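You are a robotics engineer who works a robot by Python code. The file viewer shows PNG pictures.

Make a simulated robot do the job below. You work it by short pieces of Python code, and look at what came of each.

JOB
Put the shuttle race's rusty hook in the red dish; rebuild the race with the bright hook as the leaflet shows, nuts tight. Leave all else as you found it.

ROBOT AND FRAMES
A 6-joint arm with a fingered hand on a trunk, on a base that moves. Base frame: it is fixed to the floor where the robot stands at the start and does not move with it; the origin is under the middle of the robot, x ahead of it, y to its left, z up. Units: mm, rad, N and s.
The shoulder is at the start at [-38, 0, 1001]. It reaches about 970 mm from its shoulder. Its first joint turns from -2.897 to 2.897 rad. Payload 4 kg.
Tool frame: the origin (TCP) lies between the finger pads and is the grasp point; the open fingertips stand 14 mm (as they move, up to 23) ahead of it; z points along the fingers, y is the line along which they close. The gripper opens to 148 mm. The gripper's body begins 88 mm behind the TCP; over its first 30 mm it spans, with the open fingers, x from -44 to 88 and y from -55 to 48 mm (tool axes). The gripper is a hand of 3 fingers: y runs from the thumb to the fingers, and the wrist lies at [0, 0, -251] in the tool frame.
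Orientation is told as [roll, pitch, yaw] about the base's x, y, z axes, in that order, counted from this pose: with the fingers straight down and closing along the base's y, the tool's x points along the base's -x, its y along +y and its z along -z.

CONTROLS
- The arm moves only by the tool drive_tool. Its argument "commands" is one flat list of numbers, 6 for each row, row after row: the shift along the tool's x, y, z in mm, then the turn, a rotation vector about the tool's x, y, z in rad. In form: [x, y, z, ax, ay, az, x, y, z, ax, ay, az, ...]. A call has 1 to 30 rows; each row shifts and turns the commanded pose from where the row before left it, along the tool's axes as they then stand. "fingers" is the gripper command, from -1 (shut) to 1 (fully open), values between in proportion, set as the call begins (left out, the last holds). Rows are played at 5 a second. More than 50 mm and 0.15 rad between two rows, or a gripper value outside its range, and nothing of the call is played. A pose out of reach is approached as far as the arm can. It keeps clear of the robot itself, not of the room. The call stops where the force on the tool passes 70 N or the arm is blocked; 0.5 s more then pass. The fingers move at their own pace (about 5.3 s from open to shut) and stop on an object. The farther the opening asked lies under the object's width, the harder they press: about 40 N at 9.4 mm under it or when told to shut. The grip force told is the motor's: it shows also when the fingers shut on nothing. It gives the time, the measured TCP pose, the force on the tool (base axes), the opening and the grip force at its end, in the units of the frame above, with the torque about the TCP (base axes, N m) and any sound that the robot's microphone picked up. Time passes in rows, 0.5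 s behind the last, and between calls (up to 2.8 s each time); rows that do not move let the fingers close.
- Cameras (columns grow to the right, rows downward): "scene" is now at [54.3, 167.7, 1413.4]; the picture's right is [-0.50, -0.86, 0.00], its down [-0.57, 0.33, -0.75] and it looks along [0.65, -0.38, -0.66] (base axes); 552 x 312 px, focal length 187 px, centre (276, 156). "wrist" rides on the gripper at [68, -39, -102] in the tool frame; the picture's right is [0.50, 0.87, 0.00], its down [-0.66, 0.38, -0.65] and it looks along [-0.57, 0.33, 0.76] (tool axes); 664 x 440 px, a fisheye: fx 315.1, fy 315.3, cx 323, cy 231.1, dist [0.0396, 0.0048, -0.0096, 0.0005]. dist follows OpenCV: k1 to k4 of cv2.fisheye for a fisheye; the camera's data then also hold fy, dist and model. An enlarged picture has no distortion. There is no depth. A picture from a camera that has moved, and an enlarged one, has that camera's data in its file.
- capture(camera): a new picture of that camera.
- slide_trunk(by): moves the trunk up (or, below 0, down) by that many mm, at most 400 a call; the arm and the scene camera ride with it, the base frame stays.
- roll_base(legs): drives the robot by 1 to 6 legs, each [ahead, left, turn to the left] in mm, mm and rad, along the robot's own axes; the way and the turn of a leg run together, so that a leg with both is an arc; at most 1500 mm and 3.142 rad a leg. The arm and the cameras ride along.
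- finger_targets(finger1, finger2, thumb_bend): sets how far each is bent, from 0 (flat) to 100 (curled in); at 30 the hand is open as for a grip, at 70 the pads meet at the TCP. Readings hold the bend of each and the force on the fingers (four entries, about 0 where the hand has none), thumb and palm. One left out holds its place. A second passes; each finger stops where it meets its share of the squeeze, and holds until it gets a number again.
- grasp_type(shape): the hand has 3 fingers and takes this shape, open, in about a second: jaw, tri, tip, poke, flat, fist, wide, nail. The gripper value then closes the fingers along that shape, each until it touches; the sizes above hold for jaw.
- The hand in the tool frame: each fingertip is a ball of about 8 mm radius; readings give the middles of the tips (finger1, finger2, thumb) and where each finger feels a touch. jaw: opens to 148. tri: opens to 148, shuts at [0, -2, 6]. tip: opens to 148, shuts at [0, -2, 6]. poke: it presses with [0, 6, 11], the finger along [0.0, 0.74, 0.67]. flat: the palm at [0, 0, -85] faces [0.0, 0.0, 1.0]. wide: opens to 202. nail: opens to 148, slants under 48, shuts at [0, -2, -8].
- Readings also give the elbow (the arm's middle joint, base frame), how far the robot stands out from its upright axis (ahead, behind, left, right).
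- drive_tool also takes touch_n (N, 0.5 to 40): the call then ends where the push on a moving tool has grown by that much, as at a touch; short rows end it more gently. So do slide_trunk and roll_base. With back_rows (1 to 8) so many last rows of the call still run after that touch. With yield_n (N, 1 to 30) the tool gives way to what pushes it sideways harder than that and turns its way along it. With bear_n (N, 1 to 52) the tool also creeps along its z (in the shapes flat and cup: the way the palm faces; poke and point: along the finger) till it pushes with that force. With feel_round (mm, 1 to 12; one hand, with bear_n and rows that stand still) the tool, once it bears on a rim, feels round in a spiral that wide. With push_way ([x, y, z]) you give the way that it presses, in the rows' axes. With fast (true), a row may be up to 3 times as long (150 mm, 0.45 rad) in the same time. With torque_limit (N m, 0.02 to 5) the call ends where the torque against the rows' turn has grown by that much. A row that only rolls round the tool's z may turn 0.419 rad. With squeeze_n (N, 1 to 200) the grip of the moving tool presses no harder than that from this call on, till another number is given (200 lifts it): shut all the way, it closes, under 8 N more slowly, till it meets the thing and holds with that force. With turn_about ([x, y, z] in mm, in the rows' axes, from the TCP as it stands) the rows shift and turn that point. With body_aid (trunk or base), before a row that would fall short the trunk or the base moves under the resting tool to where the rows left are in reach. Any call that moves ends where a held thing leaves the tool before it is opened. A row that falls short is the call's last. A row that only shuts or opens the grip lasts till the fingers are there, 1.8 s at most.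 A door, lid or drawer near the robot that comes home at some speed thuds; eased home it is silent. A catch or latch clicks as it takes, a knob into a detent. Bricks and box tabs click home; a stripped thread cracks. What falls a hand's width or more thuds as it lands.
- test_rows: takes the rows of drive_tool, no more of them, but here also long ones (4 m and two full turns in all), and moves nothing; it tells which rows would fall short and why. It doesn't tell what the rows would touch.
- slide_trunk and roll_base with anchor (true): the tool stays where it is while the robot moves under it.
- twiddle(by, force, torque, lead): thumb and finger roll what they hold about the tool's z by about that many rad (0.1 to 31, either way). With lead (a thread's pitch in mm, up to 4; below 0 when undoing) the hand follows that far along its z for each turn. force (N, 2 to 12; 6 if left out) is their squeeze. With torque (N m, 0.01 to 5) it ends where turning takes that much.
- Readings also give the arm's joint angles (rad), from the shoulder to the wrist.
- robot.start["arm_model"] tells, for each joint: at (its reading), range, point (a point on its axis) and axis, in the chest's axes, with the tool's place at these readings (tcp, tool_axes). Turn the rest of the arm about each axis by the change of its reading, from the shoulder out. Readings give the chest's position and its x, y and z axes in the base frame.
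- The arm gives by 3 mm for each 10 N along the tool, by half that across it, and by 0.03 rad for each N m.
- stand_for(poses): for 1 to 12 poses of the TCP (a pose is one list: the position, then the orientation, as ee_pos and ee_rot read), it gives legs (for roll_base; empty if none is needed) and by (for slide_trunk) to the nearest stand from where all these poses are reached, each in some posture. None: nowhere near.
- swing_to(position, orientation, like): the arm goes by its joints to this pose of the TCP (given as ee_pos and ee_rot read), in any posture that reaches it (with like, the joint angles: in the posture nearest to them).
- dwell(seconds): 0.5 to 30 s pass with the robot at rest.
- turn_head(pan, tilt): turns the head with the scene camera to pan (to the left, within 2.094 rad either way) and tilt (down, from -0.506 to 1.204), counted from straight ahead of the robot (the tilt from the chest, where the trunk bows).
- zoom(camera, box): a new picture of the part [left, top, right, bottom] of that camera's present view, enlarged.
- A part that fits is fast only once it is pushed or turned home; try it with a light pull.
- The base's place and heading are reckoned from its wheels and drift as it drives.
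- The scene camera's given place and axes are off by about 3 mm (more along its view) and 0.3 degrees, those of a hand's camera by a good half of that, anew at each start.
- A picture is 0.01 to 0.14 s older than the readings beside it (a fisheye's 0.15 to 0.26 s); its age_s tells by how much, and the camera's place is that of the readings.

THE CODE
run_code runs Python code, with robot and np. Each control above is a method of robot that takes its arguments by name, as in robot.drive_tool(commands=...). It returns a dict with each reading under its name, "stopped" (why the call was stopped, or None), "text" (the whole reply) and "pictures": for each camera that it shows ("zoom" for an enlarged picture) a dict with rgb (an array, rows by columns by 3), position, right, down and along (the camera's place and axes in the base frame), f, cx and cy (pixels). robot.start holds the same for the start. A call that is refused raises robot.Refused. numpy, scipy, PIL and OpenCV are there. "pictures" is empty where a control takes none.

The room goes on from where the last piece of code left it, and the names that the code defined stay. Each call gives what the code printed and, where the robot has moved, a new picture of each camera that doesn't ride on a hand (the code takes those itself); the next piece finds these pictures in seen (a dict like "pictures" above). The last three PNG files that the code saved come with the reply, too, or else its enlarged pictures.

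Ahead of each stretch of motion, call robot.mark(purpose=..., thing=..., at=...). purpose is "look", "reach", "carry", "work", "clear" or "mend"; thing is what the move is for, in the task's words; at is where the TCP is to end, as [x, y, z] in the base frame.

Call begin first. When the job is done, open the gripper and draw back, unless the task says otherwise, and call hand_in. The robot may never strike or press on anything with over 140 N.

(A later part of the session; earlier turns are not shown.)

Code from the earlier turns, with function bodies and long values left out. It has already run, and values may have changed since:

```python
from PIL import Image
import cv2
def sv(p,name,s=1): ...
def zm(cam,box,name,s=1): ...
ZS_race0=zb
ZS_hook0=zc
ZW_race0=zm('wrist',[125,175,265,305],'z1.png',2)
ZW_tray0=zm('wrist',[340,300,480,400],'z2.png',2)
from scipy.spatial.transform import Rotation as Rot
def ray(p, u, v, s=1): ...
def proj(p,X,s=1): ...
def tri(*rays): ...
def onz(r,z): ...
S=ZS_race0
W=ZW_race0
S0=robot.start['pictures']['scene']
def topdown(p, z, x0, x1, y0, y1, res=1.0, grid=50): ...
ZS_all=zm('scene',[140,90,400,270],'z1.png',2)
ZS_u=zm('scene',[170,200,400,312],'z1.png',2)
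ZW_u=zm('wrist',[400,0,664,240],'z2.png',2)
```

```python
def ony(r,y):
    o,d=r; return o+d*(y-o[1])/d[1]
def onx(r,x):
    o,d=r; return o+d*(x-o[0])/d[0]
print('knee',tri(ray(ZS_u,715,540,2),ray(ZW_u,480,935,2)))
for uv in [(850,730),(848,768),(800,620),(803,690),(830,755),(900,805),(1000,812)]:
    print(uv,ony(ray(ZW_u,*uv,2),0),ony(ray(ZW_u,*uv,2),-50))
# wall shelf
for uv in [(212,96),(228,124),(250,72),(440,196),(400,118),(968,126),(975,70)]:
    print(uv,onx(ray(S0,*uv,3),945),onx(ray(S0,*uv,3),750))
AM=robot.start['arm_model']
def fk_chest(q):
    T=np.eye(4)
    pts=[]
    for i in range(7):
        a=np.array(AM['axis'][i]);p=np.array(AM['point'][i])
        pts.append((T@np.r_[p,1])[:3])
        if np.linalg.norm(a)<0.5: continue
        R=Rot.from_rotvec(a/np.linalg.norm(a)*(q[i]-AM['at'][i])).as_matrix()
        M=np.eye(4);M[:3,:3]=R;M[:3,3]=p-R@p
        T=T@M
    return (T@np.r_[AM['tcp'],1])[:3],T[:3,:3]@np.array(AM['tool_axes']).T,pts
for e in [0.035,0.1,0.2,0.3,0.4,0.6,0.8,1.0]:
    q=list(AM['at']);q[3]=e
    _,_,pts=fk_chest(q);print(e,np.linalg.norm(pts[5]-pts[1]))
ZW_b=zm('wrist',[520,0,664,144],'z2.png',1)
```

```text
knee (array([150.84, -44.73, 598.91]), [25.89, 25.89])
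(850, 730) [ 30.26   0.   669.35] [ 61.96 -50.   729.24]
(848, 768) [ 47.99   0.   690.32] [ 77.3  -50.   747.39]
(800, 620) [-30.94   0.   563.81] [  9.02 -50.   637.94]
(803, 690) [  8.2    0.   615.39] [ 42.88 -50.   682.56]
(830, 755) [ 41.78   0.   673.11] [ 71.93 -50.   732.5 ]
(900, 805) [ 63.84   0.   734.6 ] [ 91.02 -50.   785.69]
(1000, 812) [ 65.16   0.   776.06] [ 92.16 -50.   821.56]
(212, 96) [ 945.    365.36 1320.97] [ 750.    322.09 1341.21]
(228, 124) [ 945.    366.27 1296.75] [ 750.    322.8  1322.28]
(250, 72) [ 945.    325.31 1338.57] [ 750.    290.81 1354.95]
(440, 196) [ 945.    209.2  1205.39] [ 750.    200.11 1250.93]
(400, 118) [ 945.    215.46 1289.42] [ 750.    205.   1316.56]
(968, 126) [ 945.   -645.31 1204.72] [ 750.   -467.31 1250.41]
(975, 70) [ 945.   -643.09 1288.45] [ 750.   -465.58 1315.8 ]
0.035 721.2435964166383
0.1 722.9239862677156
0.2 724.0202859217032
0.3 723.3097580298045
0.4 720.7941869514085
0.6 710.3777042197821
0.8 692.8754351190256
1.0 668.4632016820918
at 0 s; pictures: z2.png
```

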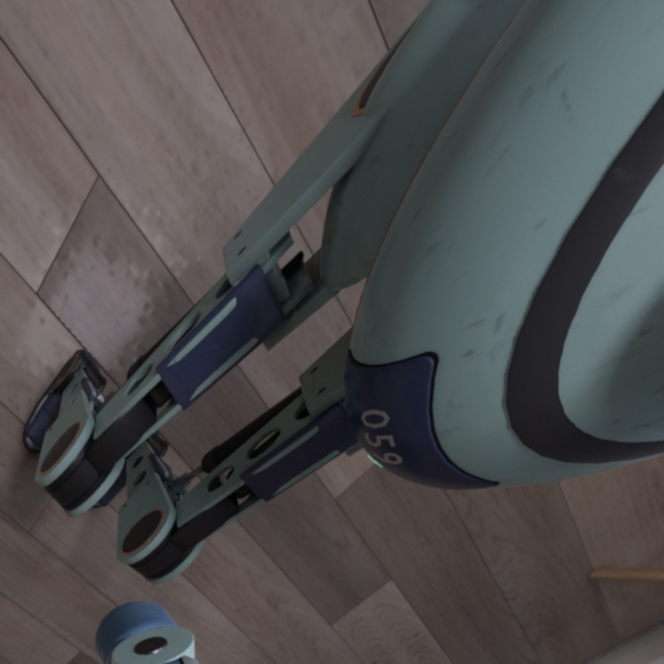

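```python
print({k:v for k,v in ZW_u.items() if k!='rgb'})
for a in [(725,510),(660,555),(695,530)]:
    for b in [(425,930),(480,970),(450,950),(285,800),(345,858),(315,828)]:
        print(a,b,tri(ray(ZS_u,*a,2),ray(ZW_u,*b,2)))
print('foot',onz(ray(ZW_u,270,745,2),0),onz(ray(ZW_u,385,842,2),0))
print('leg of table',onz(ray(ZW_u,280,1130,2),0),tri(ray(ZS_u,233,548,2),ray(ZW_u,280,1130,2)))
for n,uv in [('low shelf',(236,498)),('upper shelf',(170,410)),('leg top',(100,378))]:
    print(n,ony(ray(ZS_u,*uv,2),300))
```

```text
{'position': array([ 265.3, -370.7, 1113.4]), 'right': array([-0.5 ,  0.87, -0.  ]), 'down': array([0.65, 0.38, 0.66]), 'along': array([ 0.57,  0.33, -0.76]), 'f': 303.3, 'cx': 13.4, 'cy': 650.3, 'age_s': 0.192}
(725, 510) (425, 930) (array([164.92, -70.06, 576.73]), [26.93, 26.93])
(725, 510) (480, 970) (array([164.36, -51.49, 637.93]), [32.55, 32.55])
(725, 510) (450, 950) (array([165.05, -60.87, 606.75]), [30.1, 30.1])
(725, 510) (285, 800) (array([ 159.07, -144.32,  350.82]), [2.92, 2.92])
(725, 510) (345, 858) (array([ 162.43, -107.31,  459.76]), [12.35, 12.35])
(725, 510) (315, 828) (array([ 160.55, -125.07,  406.93]), [4.77, 4.77])
(660, 555) (425, 930) (array([165.06, -26.6 , 505.  ]), [16.61, 16.61])
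(660, 555) (480, 970) (array([164.41,  -9.1 , 578.68]), [23.74, 23.74])
(660, 555) (450, 950) (array([165.19, -17.86, 541.19]), [20.58, 20.58])
(660, 555) (285, 800) (array([ 158.49, -100.69,  230.74]), [21.38, 21.38])
(660, 555) (345, 858) (array([162.28, -63.08, 363.05]), [1.79, 1.79])
(660, 555) (315, 828) (array([160.15, -81.01, 298.91]), [11.43, 11.43])
(695, 530) (425, 930) (array([165.19, -50.78, 544.83]), [22.15, 22.15])
(695, 530) (480, 970) (array([164.58, -32.6 , 611.47]), [28.43, 28.43])
(695, 530) (450, 950) (array([165.32, -41.75, 577.53]), [25.67, 25.67])
(695, 530) (285, 800) (array([ 159.08, -125.24,  297.82]), [11.24, 11.24])
(695, 530) (345, 858) (array([162.6 , -87.84, 417.  ]), [5.9, 5.9])
(695, 530) (315, 828) (array([ 160.63, -105.73,  359.23]), [2.57, 2.57])
foot [  74.69 -101.91    0.  ] [ 67.42 120.41   0.  ]
leg of table [472.09 318.01   0.  ] (array([481.13, 327.93, -11.4 ]), [7.03, 7.03])
low shelf [507.49 300.    84.12]
upper shelf [496.61 300.   425.31]
leg top [415.02 300.   711.52]
at 0 s; pictures: none, as the robot has not moved
```

```python
R0=np.diag([-1.,1,-1])
def Rof(rpy): return Rot.from_euler('xyz',rpy).as_matrix()@R0
def rpy_of(R): return Rot.from_matrix(R@R0).as_euler('xyz')
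last=robot.start
def rows_between(p0,Ra,poses):
    out=[]
    for p,R in poses:
        out+=list(Ra.T@(np.array(p)-p0))+list(Rot.from_matrix(Ra.T@R).as_rotvec())
        p0=np.array(p,float);Ra=R
    return [float(x) for x in out]
for sh in ([215,10,0],[200,0,0],[220,30,0]):
    sh=np.array(sh)
    ps=[([618,-389,900],0),([618,-389,820],0),([540,150,880],0),([540,150,800],0),([836,208,870],-2.1),([836,208,800],-2.1),([715,90,860],0),([715,90,795],0)]
    r=robot.test_rows(commands=rows_between(np.array(last['ee_pos']),Rof(last['ee_rot']),[(np.array(p)-sh,Rof([0,0,y])) for p,y in ps]))
    print(sh,r['text'])
print('left wall',onz(ray(ZW_u,1328,1060,2),0),onz(ray(ZW_u,790,1328,2),0),'chair',onz(ray(ZW_u,1210,958,2),0))
print('leaflet top', ony(ray(S0,686,291,3),-60), ony(ray(S0,909,240,3),-480))
```

```text
[215  10   0] every row is in reach
fingertips at the last pose, as now bent (base frame): [[429.0, 120.0, 788.0], [571.0, 120.0, 788.0], [500.0, -3.0, 788.0]]
[200   0   0] every row is in reach
fingertips at the last pose, as now bent (base frame): [[444.0, 130.0, 788.0], [586.0, 130.0, 788.0], [515.0, 7.0, 788.0]]
[220  30   0] every row is in reach
fingertips at the last pose, as now bent (base frame): [[424.0, 100.0, 788.0], [566.0, 100.0, 788.0], [495.0, -23.0, 788.0]]
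left wall [-572.62 1857.22    0.  ] [ 215.63 1824.94    0.  ] chair [-503.23 1410.14    0.  ]
leaflet top [ 882.75  -60.   1045.73] [ 876.4  -480.   1050.84]
at 0 s; pictures: scene
```

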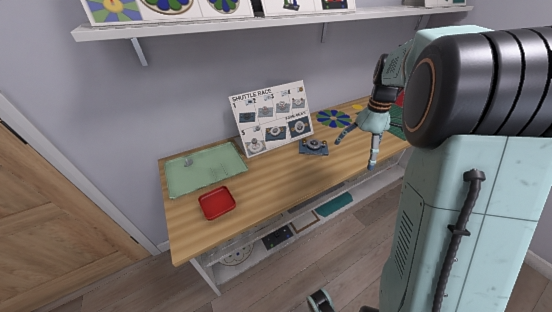

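```python
def show(r,keys=('time','ee_pos','ee_rot','wrist_force','ft_torque','opening','grasp_force','bend','finger forces','fingertips','joint angles')):
    print('stopped:',r['stopped'],'|',' | '.join(f"{k}: {r[k]}" for k in keys if k in r))
robot.mark(purpose='reach',thing='shuttle race',at=[548,-320,1012])
last=robot.roll_base(legs=[[215,10,0]])
print(last['text'])
```

```text
time: 2.0
ee_pos: [544.2, -322.9, 1010.1]
ee_rot: [0.001, -0.002, 0.001]
wrist_force: [0.3, 0.2, -0.1]
ft_torque: [0.03, 0.04, 0.01]
opening: 148.0
grasp_force: 0.1
shape: jaw
bend: [30.0, 30.0, 30.0]
finger forces: [0.0, 0.0, 0.0, 0.1, 0.0, 0.0]
fingertips: [[70.8, 40.3, 5.2], [-71.0, 41.3, 5.0], [0.7, -82.4, 5.9]]
joint angles: [0.813, 0.192, 0.0, 1.581, 0.152, 1.236, -2.424]
elbow: [314.5, -68.5, 1339.3]
trunk travel left (down, up): [-151.0, 166.0]
robot x, y, heading: [213.3, 11.8, 0.0]
stands out: [416.0, 315.0, 362.0, 421.0]
chest position: [145.4, 9.0, 1007.3]
chest axes: [[0.9806, -0.0006, -0.1961], [0.0007, 1.0, 0.0001], [0.1961, -0.0002, 0.9806]]
head pan, tilt: [-0.529, 0.724]
at 2 s; pictures: scene
```

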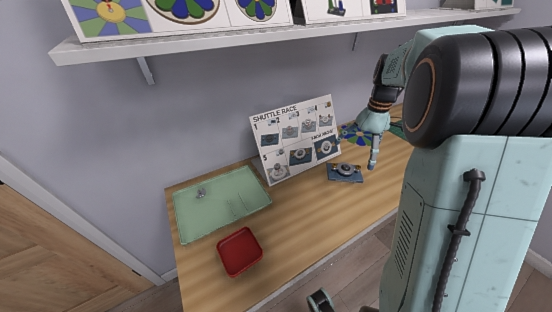

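```python
def cap(cam): return robot.capture(camera=cam)['pictures'][cam]
def zat(cam,X,half,name=None,s=2):
    p=cap(cam); u,v=proj(p,np.array(X,float))[0]
    H,Wd=p['rgb'].shape[:2]
    hx=half; hy=half if cam=='wrist' else half*H/Wd
    box=[max(0,u-hx),max(0,v-hy),min(Wd,u+hx),min(H,v+hy)]
    z=robot.zoom(camera=cam,box=[float(b) for b in box])['pictures']['zoom']
    if name: sv(z,name,s)
    return z
W1=cap('wrist'); sv(W1,'w.png',2)
ZS1=zat('scene',[618,-389,820],26,'z1.png')
ZW1=zat('wrist',[618,-389,820],85,'z2.png')
print(ZS1['f'],ZW1['f'],ZS1['position'],ZW1['position'])
```

```text
1982.4 933.5 [ 266.7  176.  1413.4] [ 478.  -361.3 1113.9]
at 2 s; pictures: w.png, z1.png, z2.png
```

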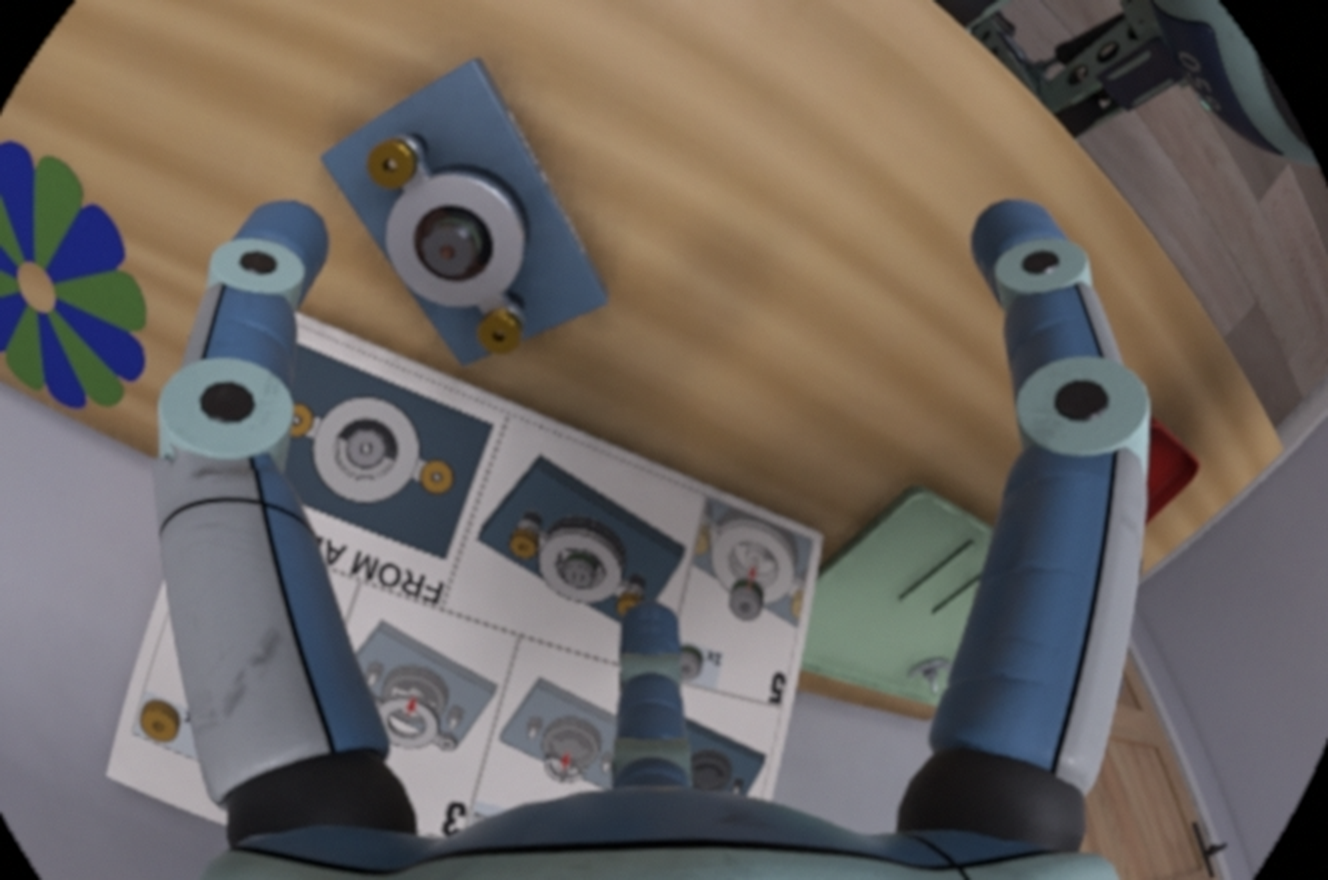

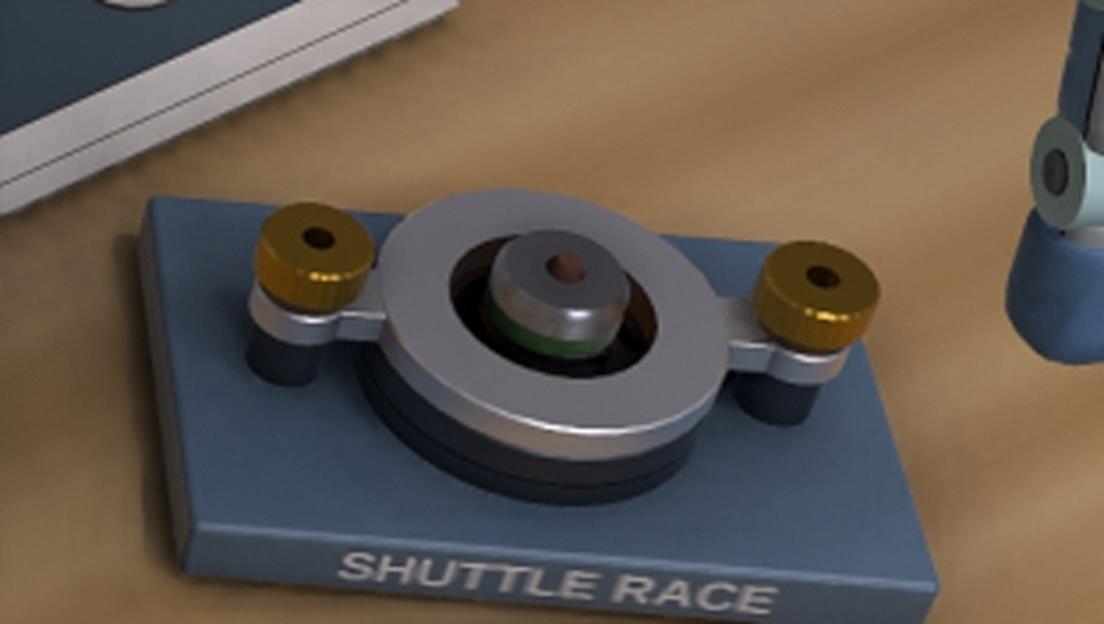

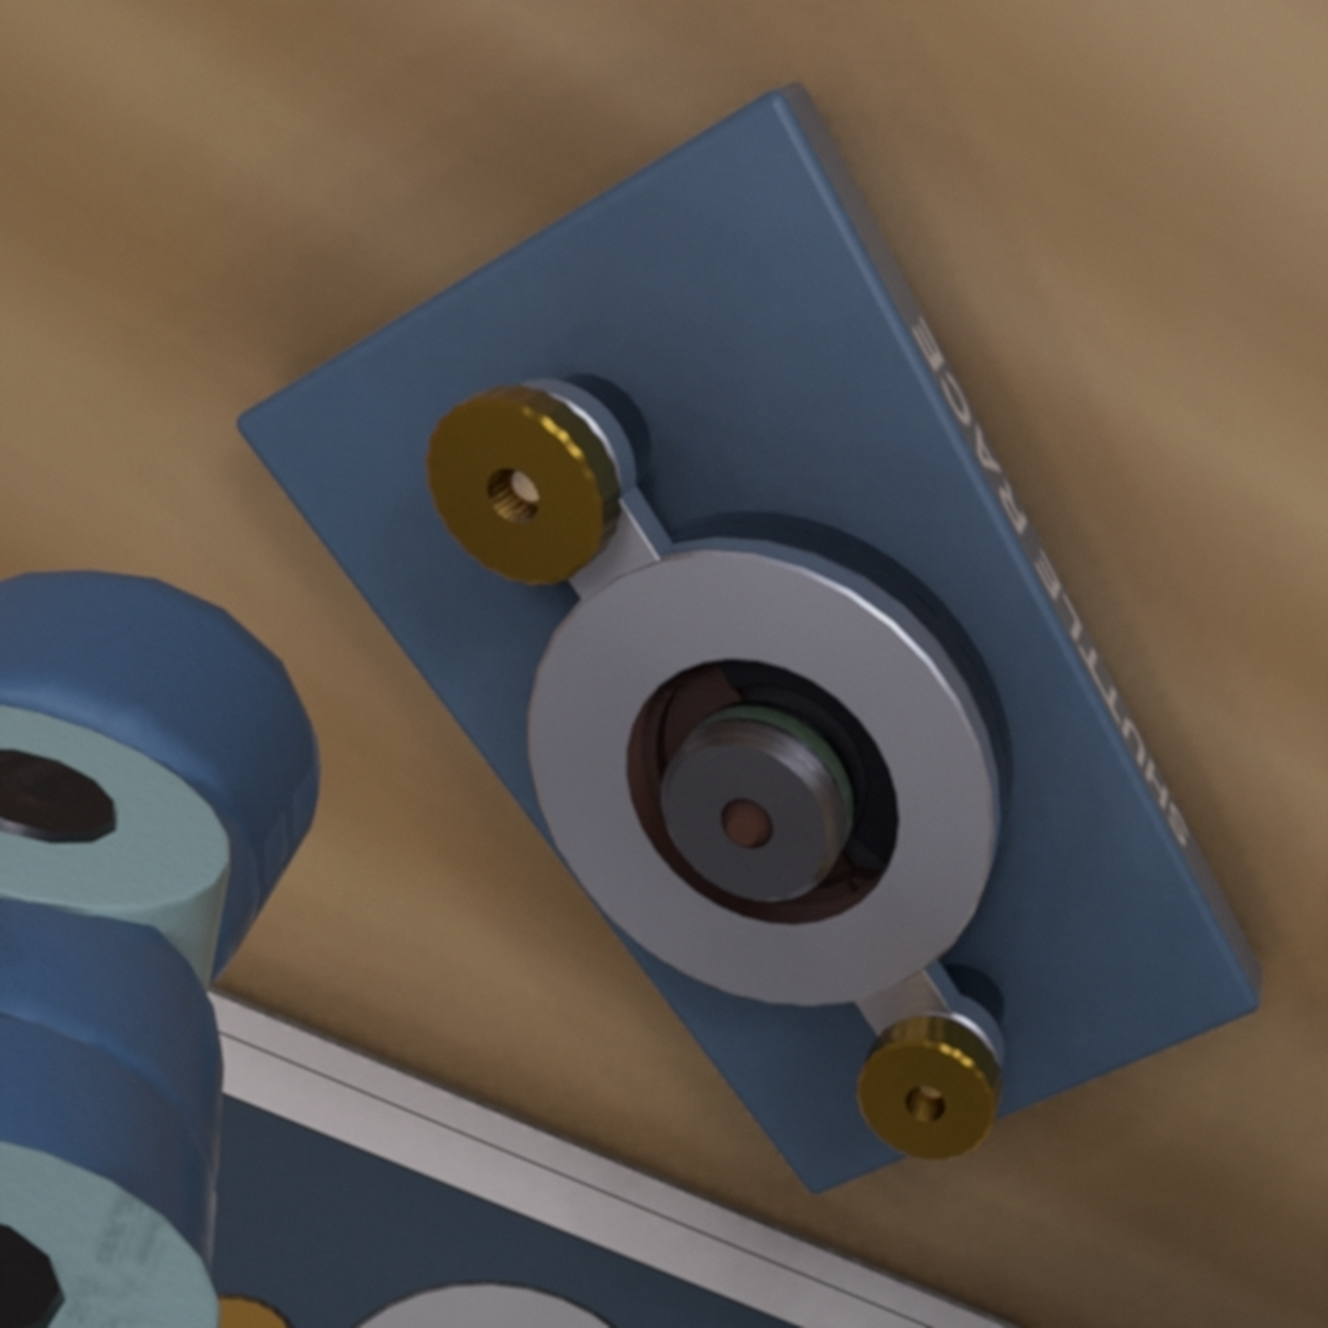

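```python
from scipy.optimize import least_squares
from scipy.ndimage import map_coordinates, gaussian_filter
for n,a,b in [('nutL',(318,237),(925,1104)),('nutR',(822,277),(513,494)),('pin',(568,263),(746,826)),('cFR top',(936,586),(778,97)),('cFL top',(193,525),(1256,1006)),('cBL top',(152,197),(815,1192))]:
    print(n,*tri(ray(ZS1,*a,2),ray(ZW1,*b,2)))
def circ(c,r,a0=0,a1=360,n=72):
    a=np.radians(np.linspace(a0,a1,n,endpoint=False))
    return np.stack([c[0]+r*np.cos(a),c[1]+r*np.sin(a),np.full(n,c[2])],1)
def edges(p,c,r,k=4,a0=0,a1=360,n=72):
    im=gaussian_filter(p['rgb'].astype(float),(0.8,0.8,0))
    uv=proj(p,circ(c,r,a0,a1,n)); t=proj(p,circ(c,r,a0+0.5,a1+0.5,n))-uv
    nr=np.stack([t[:,1],-t[:,0]],1); nr/=np.linalg.norm(nr,axis=1)[:,None]
    s=np.arange(-k,k+.01,0.2); out=[];st=[]
    for q,m in zip(uv,nr):
        pts=q+s[:,None]*m
        if pts.min()<0 or pts[:,0].max()>im.shape[1]-1 or pts[:,1].max()>im.shape[0]-1: continue
        pr=np.stack([map_coordinates(im[...,ch],[pts[:,1],pts[:,0]],order=1) for ch in range(3)],1)
        g=np.linalg.norm(gaussian_filter(np.gradient(pr,axis=0),(3,0)),axis=1)*5
        i=g.argmax()
        if 0<i<len(s)-1 and g[i]>2: out.append(pts[i]); st.append(g[i])
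    return np.array(out)
def back(p,uv,z): return np.array([onz(ray(p,*q),z) for q in uv])
def fitc(p,c,r,k=5,a0=0,a1=360,fixr=False,it=3):
    c=np.array(c,float)
    for i in range(it):
        e=edges(p,c,r,k if i==0 else max(2,k/2),a0,a1)
        P=back(p,e,c[2])
        if fixr:
            s=least_squares(lambda x:np.linalg.norm(P[:,:2]-x,axis=1)-r,c[:2],loss='cauchy',f_scale=0.15);c[:2]=s.x
        else:
            s=least_squares(lambda x:np.linalg.norm(P[:,:2]-x[:2],axis=1)-x[2],[*c[:2],r],loss='cauchy',f_scale=0.15);c[:2]=s.x[:2];r=s.x[2]
    return c,round(float(r),2),round(float(np.median(abs(s.fun))),2),len(P)
def overlay(p,circles,name,s=2,pts=()):
    im=cv2.resize(p['rgb'],None,fx=s,fy=s,interpolation=cv2.INTER_CUBIC)
    for c,r in circles:
        for q in proj(p,circ(c,r,n=48),s): cv2.circle(im,(int(round(q[0])),int(round(q[1]))),1,(0,255,0),-1)
    for X in pts:
        q=proj(p,np.array(X,float),s)[0]; cv2.drawMarker(im,(int(round(q[0])),int(round(q[1]))),(255,0,255),cv2.MARKER_CROSS,14,1)
    Image.fromarray(im).save(name)
for p,nm,seeds in [(ZW1,'z2.png',[((927,1104),836.5,11),((513,494),836.5,11),((750,818),834,12),((762,790),825,19),((762,790),825,33)]),(ZS1,'z1.png',[((318,237),836.5,11),((822,277),836.5,11),((565,270),834,12),((553,303),825,19),((553,303),825,33)])]:
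    cs=[]
    for uv,z,r in seeds:
        f=fitc(p,onz(ray(p,*uv,2),z),r,k=6); print(f); cs.append(f[:2])
    overlay(p,cs,nm)
    globals()['cs_'+nm[:2]]=cs
for (a,ra),(b,rb) in zip(cs_z2,cs_z1):
    u=lambda v:v/np.linalg.norm(v)
    print(tri((ZW1['position'],u(a-ZW1['position'])),(ZS1['position'],u(b-ZS1['position']))))
```

```text
nutL [ 649.82 -348.58  835.8 ] [0.32, 0.32]
nutR [ 589.43 -430.36  835.66] [1.18, 1.18]
pin [ 619.04 -389.16  834.59] [0.69, 0.69]
cFR top [ 537.24 -420.64  796.39] [1.31, 1.31]
cFL top [ 625.   -301.39  796.43] [0.12, 0.12]
cBL top [ 702.   -358.53  799.2 ] [0.09, 0.09]
(array([ 648.92, -348.76,  836.5 ]), 11.21, 0.08, 65)
(array([ 590.09, -429.78,  836.5 ]), 11.32, 0.06, 67)
(array([ 618.69, -389.02,  834.  ]), 13.03, 0.14, 64)
(array([ 618.97, -389.13,  825.  ]), 20.54, 0.0, 72)
(array([ 618.05, -388.78,  825.  ]), 34.57, 0.09, 32)
(array([ 648.8 , -347.65,  836.5 ]), 10.78, 0.12, 53)
(array([ 587.69, -429.38,  836.5 ]), 10.85, 0.1, 56)
(array([ 617.64, -387.6 ,  834.  ]), 11.95, 0.09, 63)
(array([ 616.75, -386.15,  825.  ]), 20.98, 0.08, 62)
(array([ 616.93, -385.83,  825.  ]), 35.53, 0.16, 51)
(array([ 649.6 , -348.71,  835.34]), [0.03, 0.03])
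(array([ 589.11, -429.98,  836.11]), [1.08, 1.08])
(array([ 619.01, -389.19,  832.49]), [0.39, 0.39])
(array([ 619.64, -389.5 ,  821.75]), [0.83, 0.83])
(array([ 619.31, -389.13,  821.64]), [0.33, 0.33])
at 2 s; pictures: z2.png, z1.png
```

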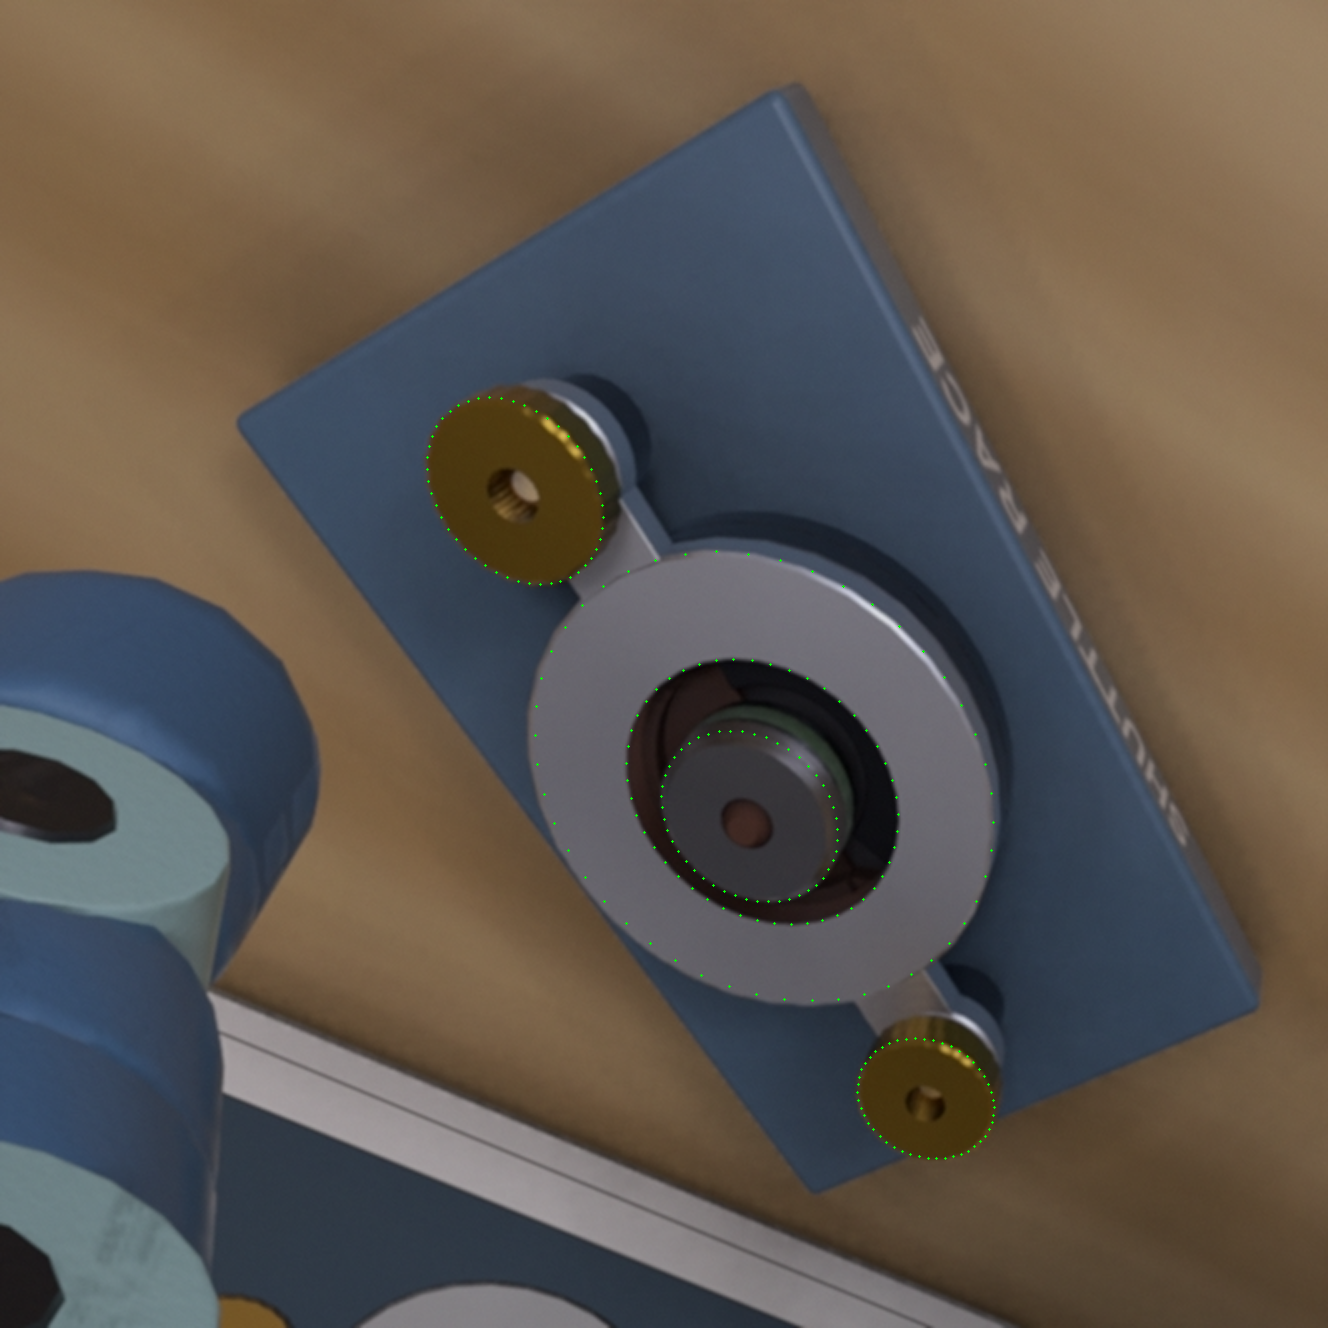

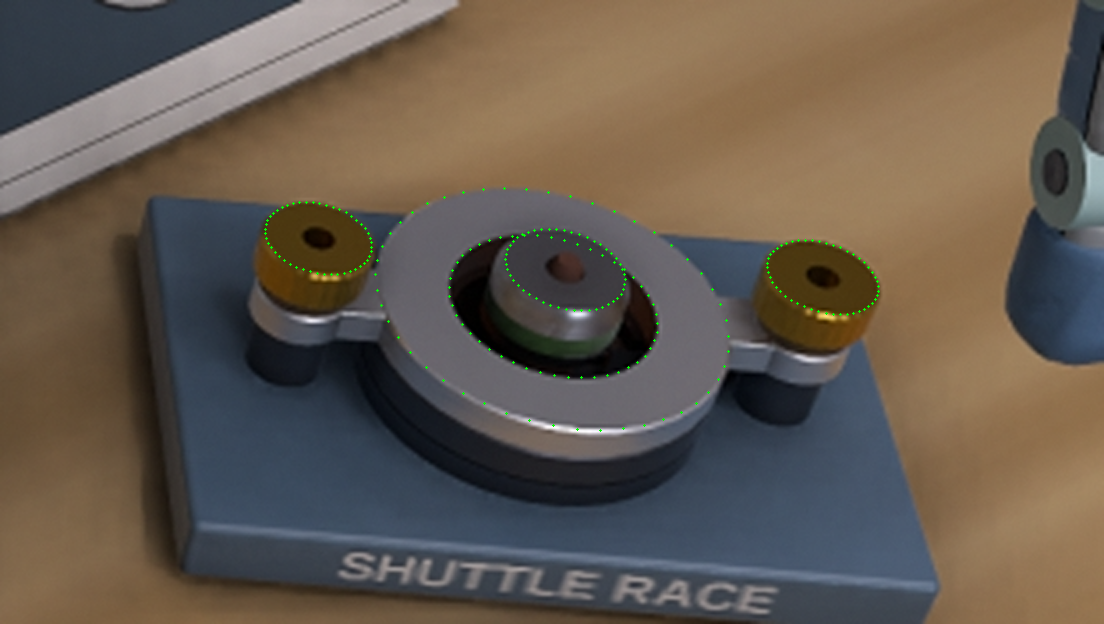

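```python
CAMT=np.array([67.8,-39.1,-102.])
cmd_p=np.array([545.4,-322.3,1011.3]); cmd_yaw=0.001
LOG=[]
def Ry_(y): return Rof([0,0,y])
def fv(op): return float(np.clip(2*op/148-1,-1,1))
def smooth_path(pts,rad=25):
    pts=[np.array(p,float) for p in pts]; out=[pts[0]]
    for i in range(1,len(pts)-1):
        a,b,c=pts[i-1],pts[i],pts[i+1]
        la,lc=np.linalg.norm(b-a),np.linalg.norm(c-b)
        if la<1e-6 or lc<1e-6: continue
        ra=min(rad,la*(0.5 if i>1 else 0.6)); rc=min(rad,lc*(0.5 if i<len(pts)-2 else 0.6))
        A=b+(a-b)/la*ra; C=b+(c-b)/lc*rc
        for t in np.linspace(0,1,12): out.append((1-t)**2*A+2*t*(1-t)*b+t*t*C)
    out.append(pts[-1]); out=np.array(out)
    s=np.r_[0,np.cumsum(np.linalg.norm(np.diff(out,axis=0),axis=1))]
    return out,s
def plan(pts,yaw=None,vmax=42,n=None,rad=25,yawspan=(0,1),ramp=3):
    yaw=cmd_yaw if yaw is None else yaw
    P,s=smooth_path([cmd_p]+list(pts),rad); L=s[-1]
    for N in range(n or 1,31):
        w=np.array([min(1,(i+0.7)/ramp,(N-i-0.3)/ramp) for i in range(N)]); u=np.cumsum(w)/w.sum()
        uy=np.clip((u-yawspan[0])/(yawspan[1]-yawspan[0]),0,1)
        if np.diff(np.r_[0,u]).max()*L<=vmax and np.diff(np.r_[0,uy]).max()*abs(yaw-cmd_yaw)<=0.145: break
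    return [(np.array([np.interp(a*L,s,P[:,k]) for k in range(3)]),cmd_yaw+b*(yaw-cmd_yaw)) for a,b in zip(u,uy)]
def campos(p):
    # TCP by the wrist camera's given place
    Mc=np.array([p['right'],p['down'],p['along']]).T
    Mt=np.array([[0.5,0.8660,0],[-0.6551,0.3782,-0.6541],[-0.5665,0.3271,0.7564]]).T
    R=Mc@Mt.T
    return p['position']-R@CAMT,rpy_of(R)
def status(r,full=False):
    w=r['pictures'].get('wrist') or cap('wrist')
    cp,cr=campos(w)
    LOG.append((cmd_p.copy(),cmd_yaw,np.array(r['ee_pos']),np.array(r['ee_rot']),cp,cr))
    if full: print(r['text'])
    else:
        show(r)
        for k in r:
            if k not in robot.start: print('  ',k,':',r[k])
    print('cmd',cmd_p,round(cmd_yaw,3),'ee-cmd',np.array(r['ee_pos'])-cmd_p,'cam-cmd',cp-cmd_p,'camrot(mrad)',cr*1000)
def go(pts,yaw=None,op=None,vmax=42,n=None,rad=25,hold=0,pre=0,yawspan=(0,1),ramp=3,full=False,**kw):
    global cmd_p,cmd_yaw,last
    ps=plan(pts,yaw,vmax,n,rad,yawspan,ramp)
    rows=[0.]*6*pre+rows_between(cmd_p,Ry_(cmd_yaw),[(p,Ry_(y)) for p,y in ps])+[0.]*6*hold
    if op is not None: kw['fingers']=fv(op)
    last=robot.drive_tool(commands=rows,**kw)
    cmd_p,cmd_yaw=ps[-1][0].copy(),ps[-1][1]
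    status(last,full)
    return last
def still(nr,op=None,full=False,**kw):
    global last
    if op is not None: kw['fingers']=fv(op)
    last=robot.drive_tool(commands=[0.]*6*nr,**kw); status(last,full); return last
C=np.array([619.3,-389.3]); YAW=-0.115
robot.mark(purpose='reach',thing='bobbin case',at=[619.3,-389.3,840])
last=robot.grasp_type(shape='tip'); show(last)
r=go([[C[0],C[1],900],[C[0],C[1],868]],yaw=YAW,op=42,n=16,rad=40,full=True)
print(r['pictures'].keys())
W2=cap('wrist'); sv(W2,'w.png',2)
```

```text
stopped: None | time: 2.9 | ee_pos: [544.4, -322.8, 1010.3] | ee_rot: [0.001, -0.002, 0.001] | wrist_force: [0.4, 0.4, 0.1] | ft_torque: [0.01, -0.01, -0.01] | opening: 148.0 | grasp_force: 0.0 | bend: [30.0, 30.0, 30.0] | finger forces: [0.0, 0.0, 0.0, 0.1, 0.1, 0.0] | fingertips: [[70.8, 40.3, 5.2], [-71.0, 41.3, 5.0], [0.7, -82.4, 5.9]] | joint angles: [0.813, 0.192, 0.0, 1.581, 0.152, 1.236, -2.424]
time: 6.3
ee_pos: [618.5, -390.1, 867.9]
ee_rot: [0.002, 0.0, -0.113]
wrist_force: [0.4, -0.5, 0.2]
ft_torque: [0.01, 0.02, -0.01]
opening: 41.4
grasp_force: 0.0
shape: tip
bend: [59.0, 59.0, 59.0]
finger forces: [0.0, 0.0, 0.0, 0.1, 0.1, 0.0]
fingertips: [[24.3, 14.3, 7.1], [-24.3, 14.1, 5.3], [0.1, -29.7, 6.0]]
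joint angles: [0.768, 0.583, 0.0, 1.358, 0.159, 1.065, -2.295]
elbow: [397.7, -158.6, 1256.3]
joints allow a turn about the tool's z of: [5.236, -0.698]
trunk travel left (down, up): [-151.0, 166.0]
robot x, y, heading: [214.3, 7.8, 0.005]
stands out: [472.0, 316.0, 362.0, 469.0]
chest position: [145.6, 9.0, 1007.3]
chest axes: [[0.9806, -0.0006, -0.1959], [0.0007, 1.0, 0.0], [0.1959, -0.0002, 0.9806]]
head pan, tilt: [-0.529, 0.724]
cmd [ 619.3 -389.3  868. ] -0.115 ee-cmd [-0.8 -0.8 -0.1] cam-cmd [ 0.5  -0.6  -0.14] camrot(mrad) [   5.25    0.73 -110.91]
dict_keys([])
at 6 s; pictures: scene, w.png
```

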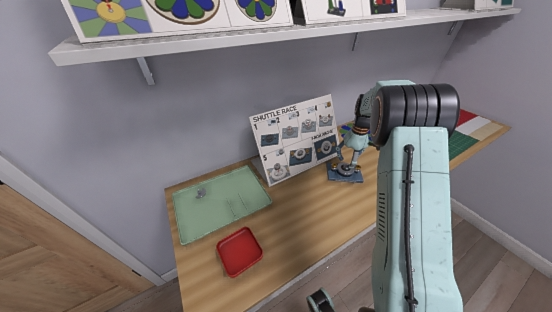

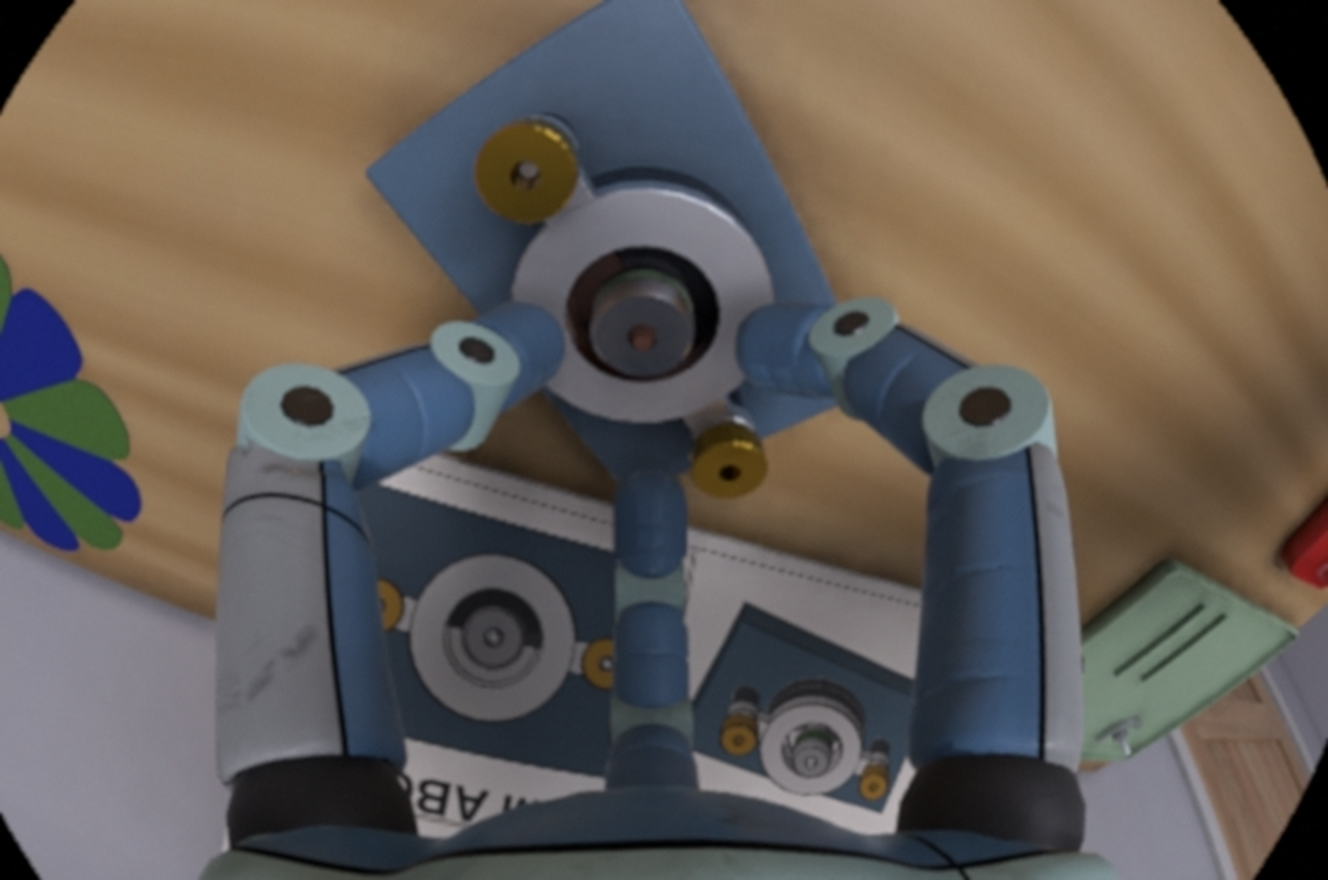

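```python
ZW2=zat('wrist',[619,-389,835],110,'z2.png')
ZS2=zat('scene',[619,-389,845],26,'z1.png')
cs=[]
for c,r in [([649.6,-348.7,835.7],11.3),([589.3,-430,835.7],11.3),([619.2,-389.2,832.7],13),([619.4,-389.3,821.7],20.8)]:
    f=fitc(ZW2,c,r,k=8); cs.append(f[:2]); print(f)
overlay(ZW2,cs,'z2.png',pts=[np.array(last['ee_pos'])+Rof(last['ee_rot'])@np.array(t) for t in last['fingertips']])
U=lambda v:v/np.linalg.norm(v)
for (a,ra),(b,rb) in zip(cs_z2,cs):
    print(tri((ZW1['position'],U(a-ZW1['position'])),(ZW2['position'],U(b-ZW2['position']))))
print('nut dist',np.linalg.norm(cs[0][0]-cs[1][0]),np.linalg.norm(cs_z2[0][0]-cs_z2[1][0]),np.linalg.norm(cs_z1[0][0]-cs_z1[1][0]))
overlay(ZS2,[],'z1.png',pts=[np.array(last['ee_pos'])+Rof(last['ee_rot'])@np.array(t) for t in last['fingertips']])
```

```text
(array([ 648.06, -351.01,  835.7 ]), 11.08, 0.06, 70)
(array([ 589.76, -430.28,  835.7 ]), 11.84, 0.15, 48)
(array([ 620.42, -389.9 ,  832.7 ]), 12.57, 0.15, 54)
(array([ 619.99, -390.49,  821.7 ]), 20.41, 0.04, 72)
(array([ 652.04, -348.45,  830.87]), [0.31, 0.31])
(array([ 590.12, -430.14,  835.59]), [0.35, 0.35])
(array([ 620.99, -389.42,  830.55]), [0.5, 0.5])
(array([ 621.9 , -389.76,  818.38]), [0.27, 0.27])
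nut dist 98.39369077236728 100.12614391217527 102.04848512095703
at 6 s; pictures: z2.png, z1.png
```

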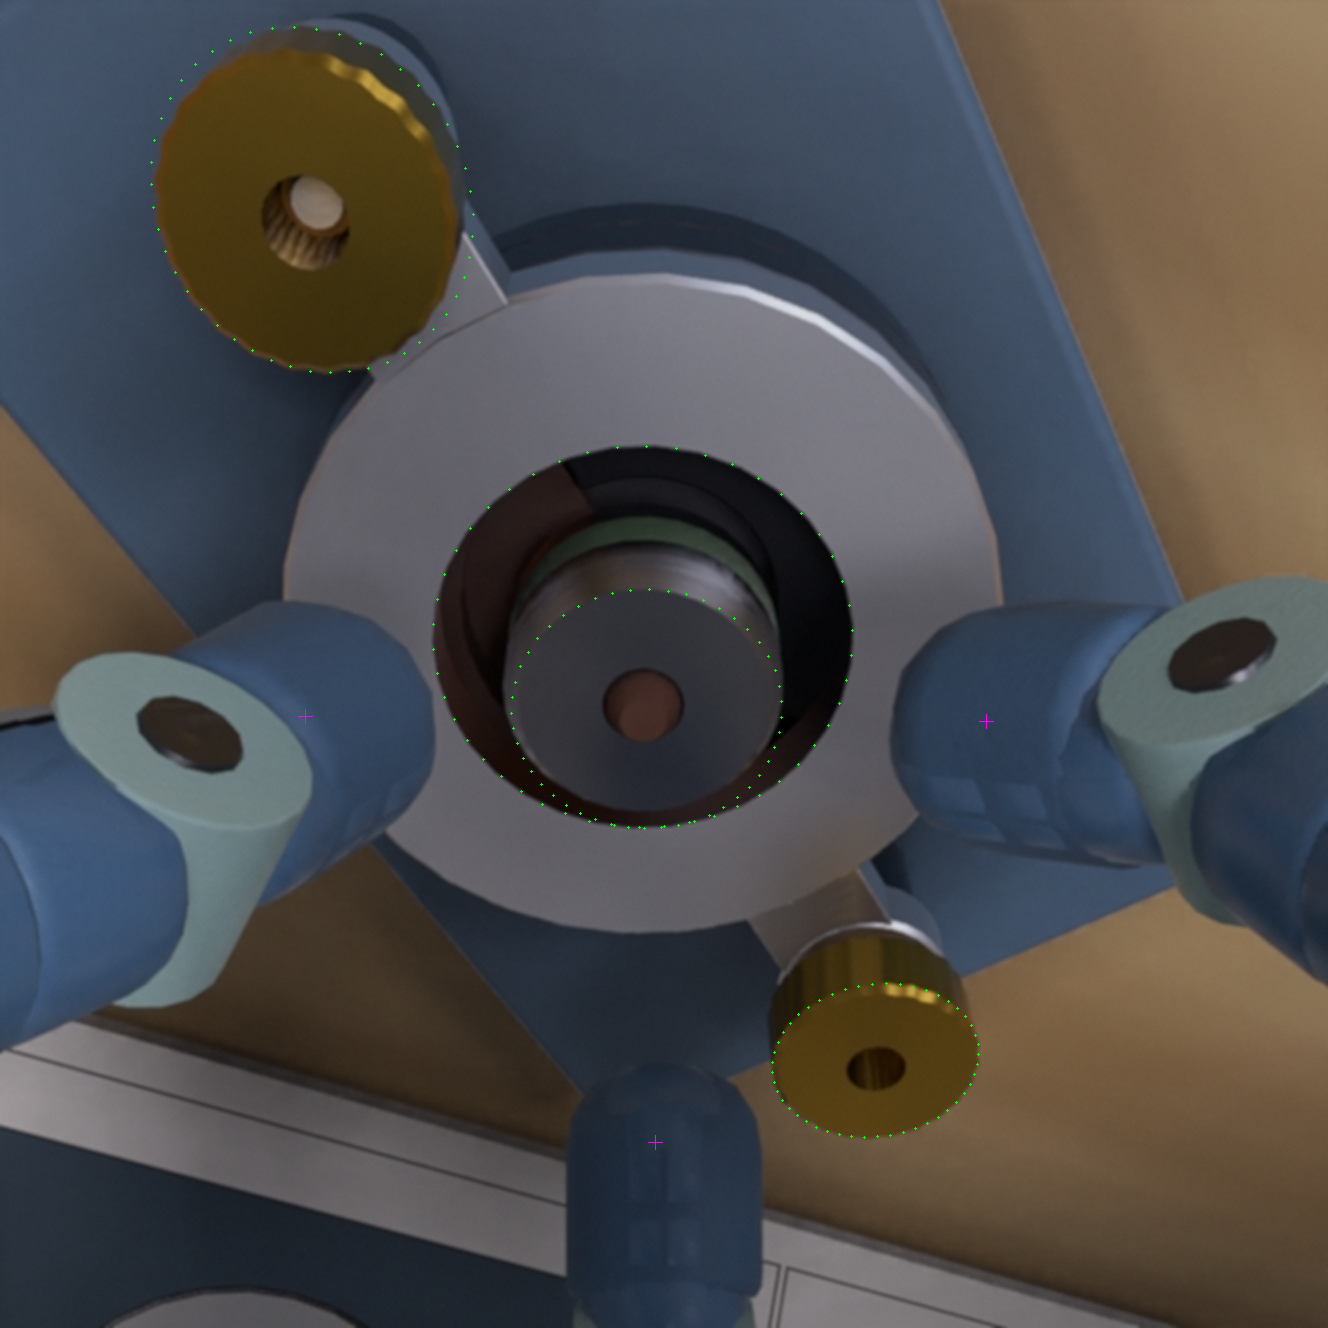

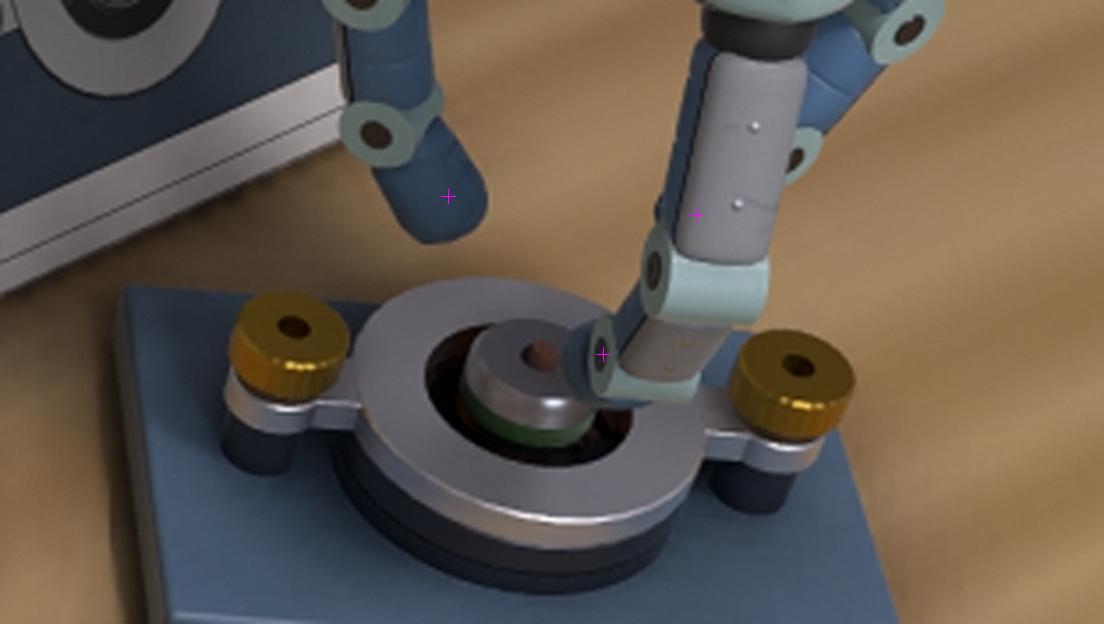

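```python
def resync(xy=False):
    global cmd_p
    e=0.5*(LOG[-1][2]+LOG[-1][4])
    if xy: cmd_p=e.copy()
    else: cmd_p[2]=e[2]
def down_touch(z,touch=2,step=2,**kw):
    global last,cmd_p
    d=cmd_p[2]-z; n=int(np.ceil(d/step))
    last=robot.drive_tool(commands=[0,0,float(d/n),0,0,0]*n,touch_n=touch,**kw)
    cmd_p[2]=z
    status(last)
    if last['stopped']: resync()
    return last
go([[620.7,-390.2,841]],n=3)
r=down_touch(828,touch=2,step=1.5)
print(r['text'])
ZW3=zat('wrist',[619,-389,830],110,'z2.png')
ZS3=zat('scene',[619,-389,835],26,'z1.png')
```

```text
stopped: None | time: 7.3 | ee_pos: [618.8, -389.7, 840.9] | ee_rot: [0.004, 0.002, -0.113] | wrist_force: [-0.4, 0.0, 0.6] | ft_torque: [0.01, -0.02, -0.01] | opening: 41.4 | grasp_force: 0.0 | bend: [59.0, 59.0, 59.0] | finger forces: [0.1, 0.0, 0.1, 0.0, 0.0, 0.0] | fingertips: [[24.3, 14.3, 7.1], [-24.3, 14.1, 5.3], [0.1, -29.7, 6.0]] | joint angles: [0.761, 0.62, 0.0, 1.375, 0.164, 1.014, -2.297]
   joints allow a turn about the tool's z of : [5.236, -0.698]
cmd [ 620.7 -390.2  841. ] -0.115 ee-cmd [-1.9  0.5 -0.1] cam-cmd [-1.19 -0.28 -1.51] camrot(mrad) [   5.08    1.46 -113.26]
stopped: stopped in row 5: the force on the tool changed by as much as was asked; the commanded pose now lies on the row's line, as far along as the tool got | time: 8.9 | ee_pos: [620.0, -389.9, 835.6] | ee_rot: [0.002, 0.0, -0.113] | wrist_force: [-0.8, 0.6, 0.5] | ft_torque: [0.04, -0.03, 0.0] | opening: 41.8 | grasp_force: 0.0 | bend: [59.0, 59.0, 59.0] | finger forces: [0.0, 0.1, 0.0, 0.1, 0.3, 0.1] | fingertips: [[24.3, 14.3, 7.1], [-24.3, 14.1, 5.3], [0.1, -29.7, 6.0]] | joint angles: [0.759, 0.627, 0.0, 1.377, 0.164, 1.004, -2.297]
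   touch : [None, None, [-0.2, -31.5, 14.6]]
   joints allow a turn about the tool's z of : [5.236, -0.698]
   stopped in row 5 : the force on the tool changed by as much as was asked; the commanded pose now lies on the row's line, as far along as the tool got
cmd [ 620.7 -390.2  828. ] -0.115 ee-cmd [-0.7  0.3  7.6] cam-cmd [-1.03  0.66  8.49] camrot(mrad) [   3.85    0.76 -113.64]
time: 8.9
ee_pos: [620.0, -389.9, 835.6]
ee_rot: [0.002, 0.0, -0.113]
wrist_force: [-0.8, 0.6, 0.5]
ft_torque: [0.04, -0.03, 0.0]
opening: 41.8
grasp_force: 0.0
shape: tip
bend: [59.0, 59.0, 59.0]
finger forces: [0.0, 0.1, 0.0, 0.1, 0.3, 0.1]
fingertips: [[24.3, 14.3, 7.1], [-24.3, 14.1, 5.3], [0.1, -29.7, 6.0]]
touch: [-, -, [-0.2, -31.5, 14.6]]
joint angles: [0.759, 0.627, 0.0, 1.377, 0.164, 1.004, -2.297]
elbow: [407.7, -165.5, 1242.8]
joints allow a turn about the tool's z of: [5.236, -0.698]
trunk travel left (down, up): [-151.0, 166.0]
robot x, y, heading: [214.3, 7.8, 0.005]
stands out: [474.0, 316.0, 362.0, 469.0]
chest position: [145.6, 9.1, 1007.2]
chest axes: [[0.9806, -0.0006, -0.1958], [0.0007, 1.0, 0.0], [0.1958, -0.0001, 0.9806]]
head pan, tilt: [-0.529, 0.724]
stopped in row 5: the force on the tool changed by as much as was asked; the commanded pose now lies on the row's line, as far along as the tool got
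at 9 s; pictures: scene, z2.png, z1.png
```

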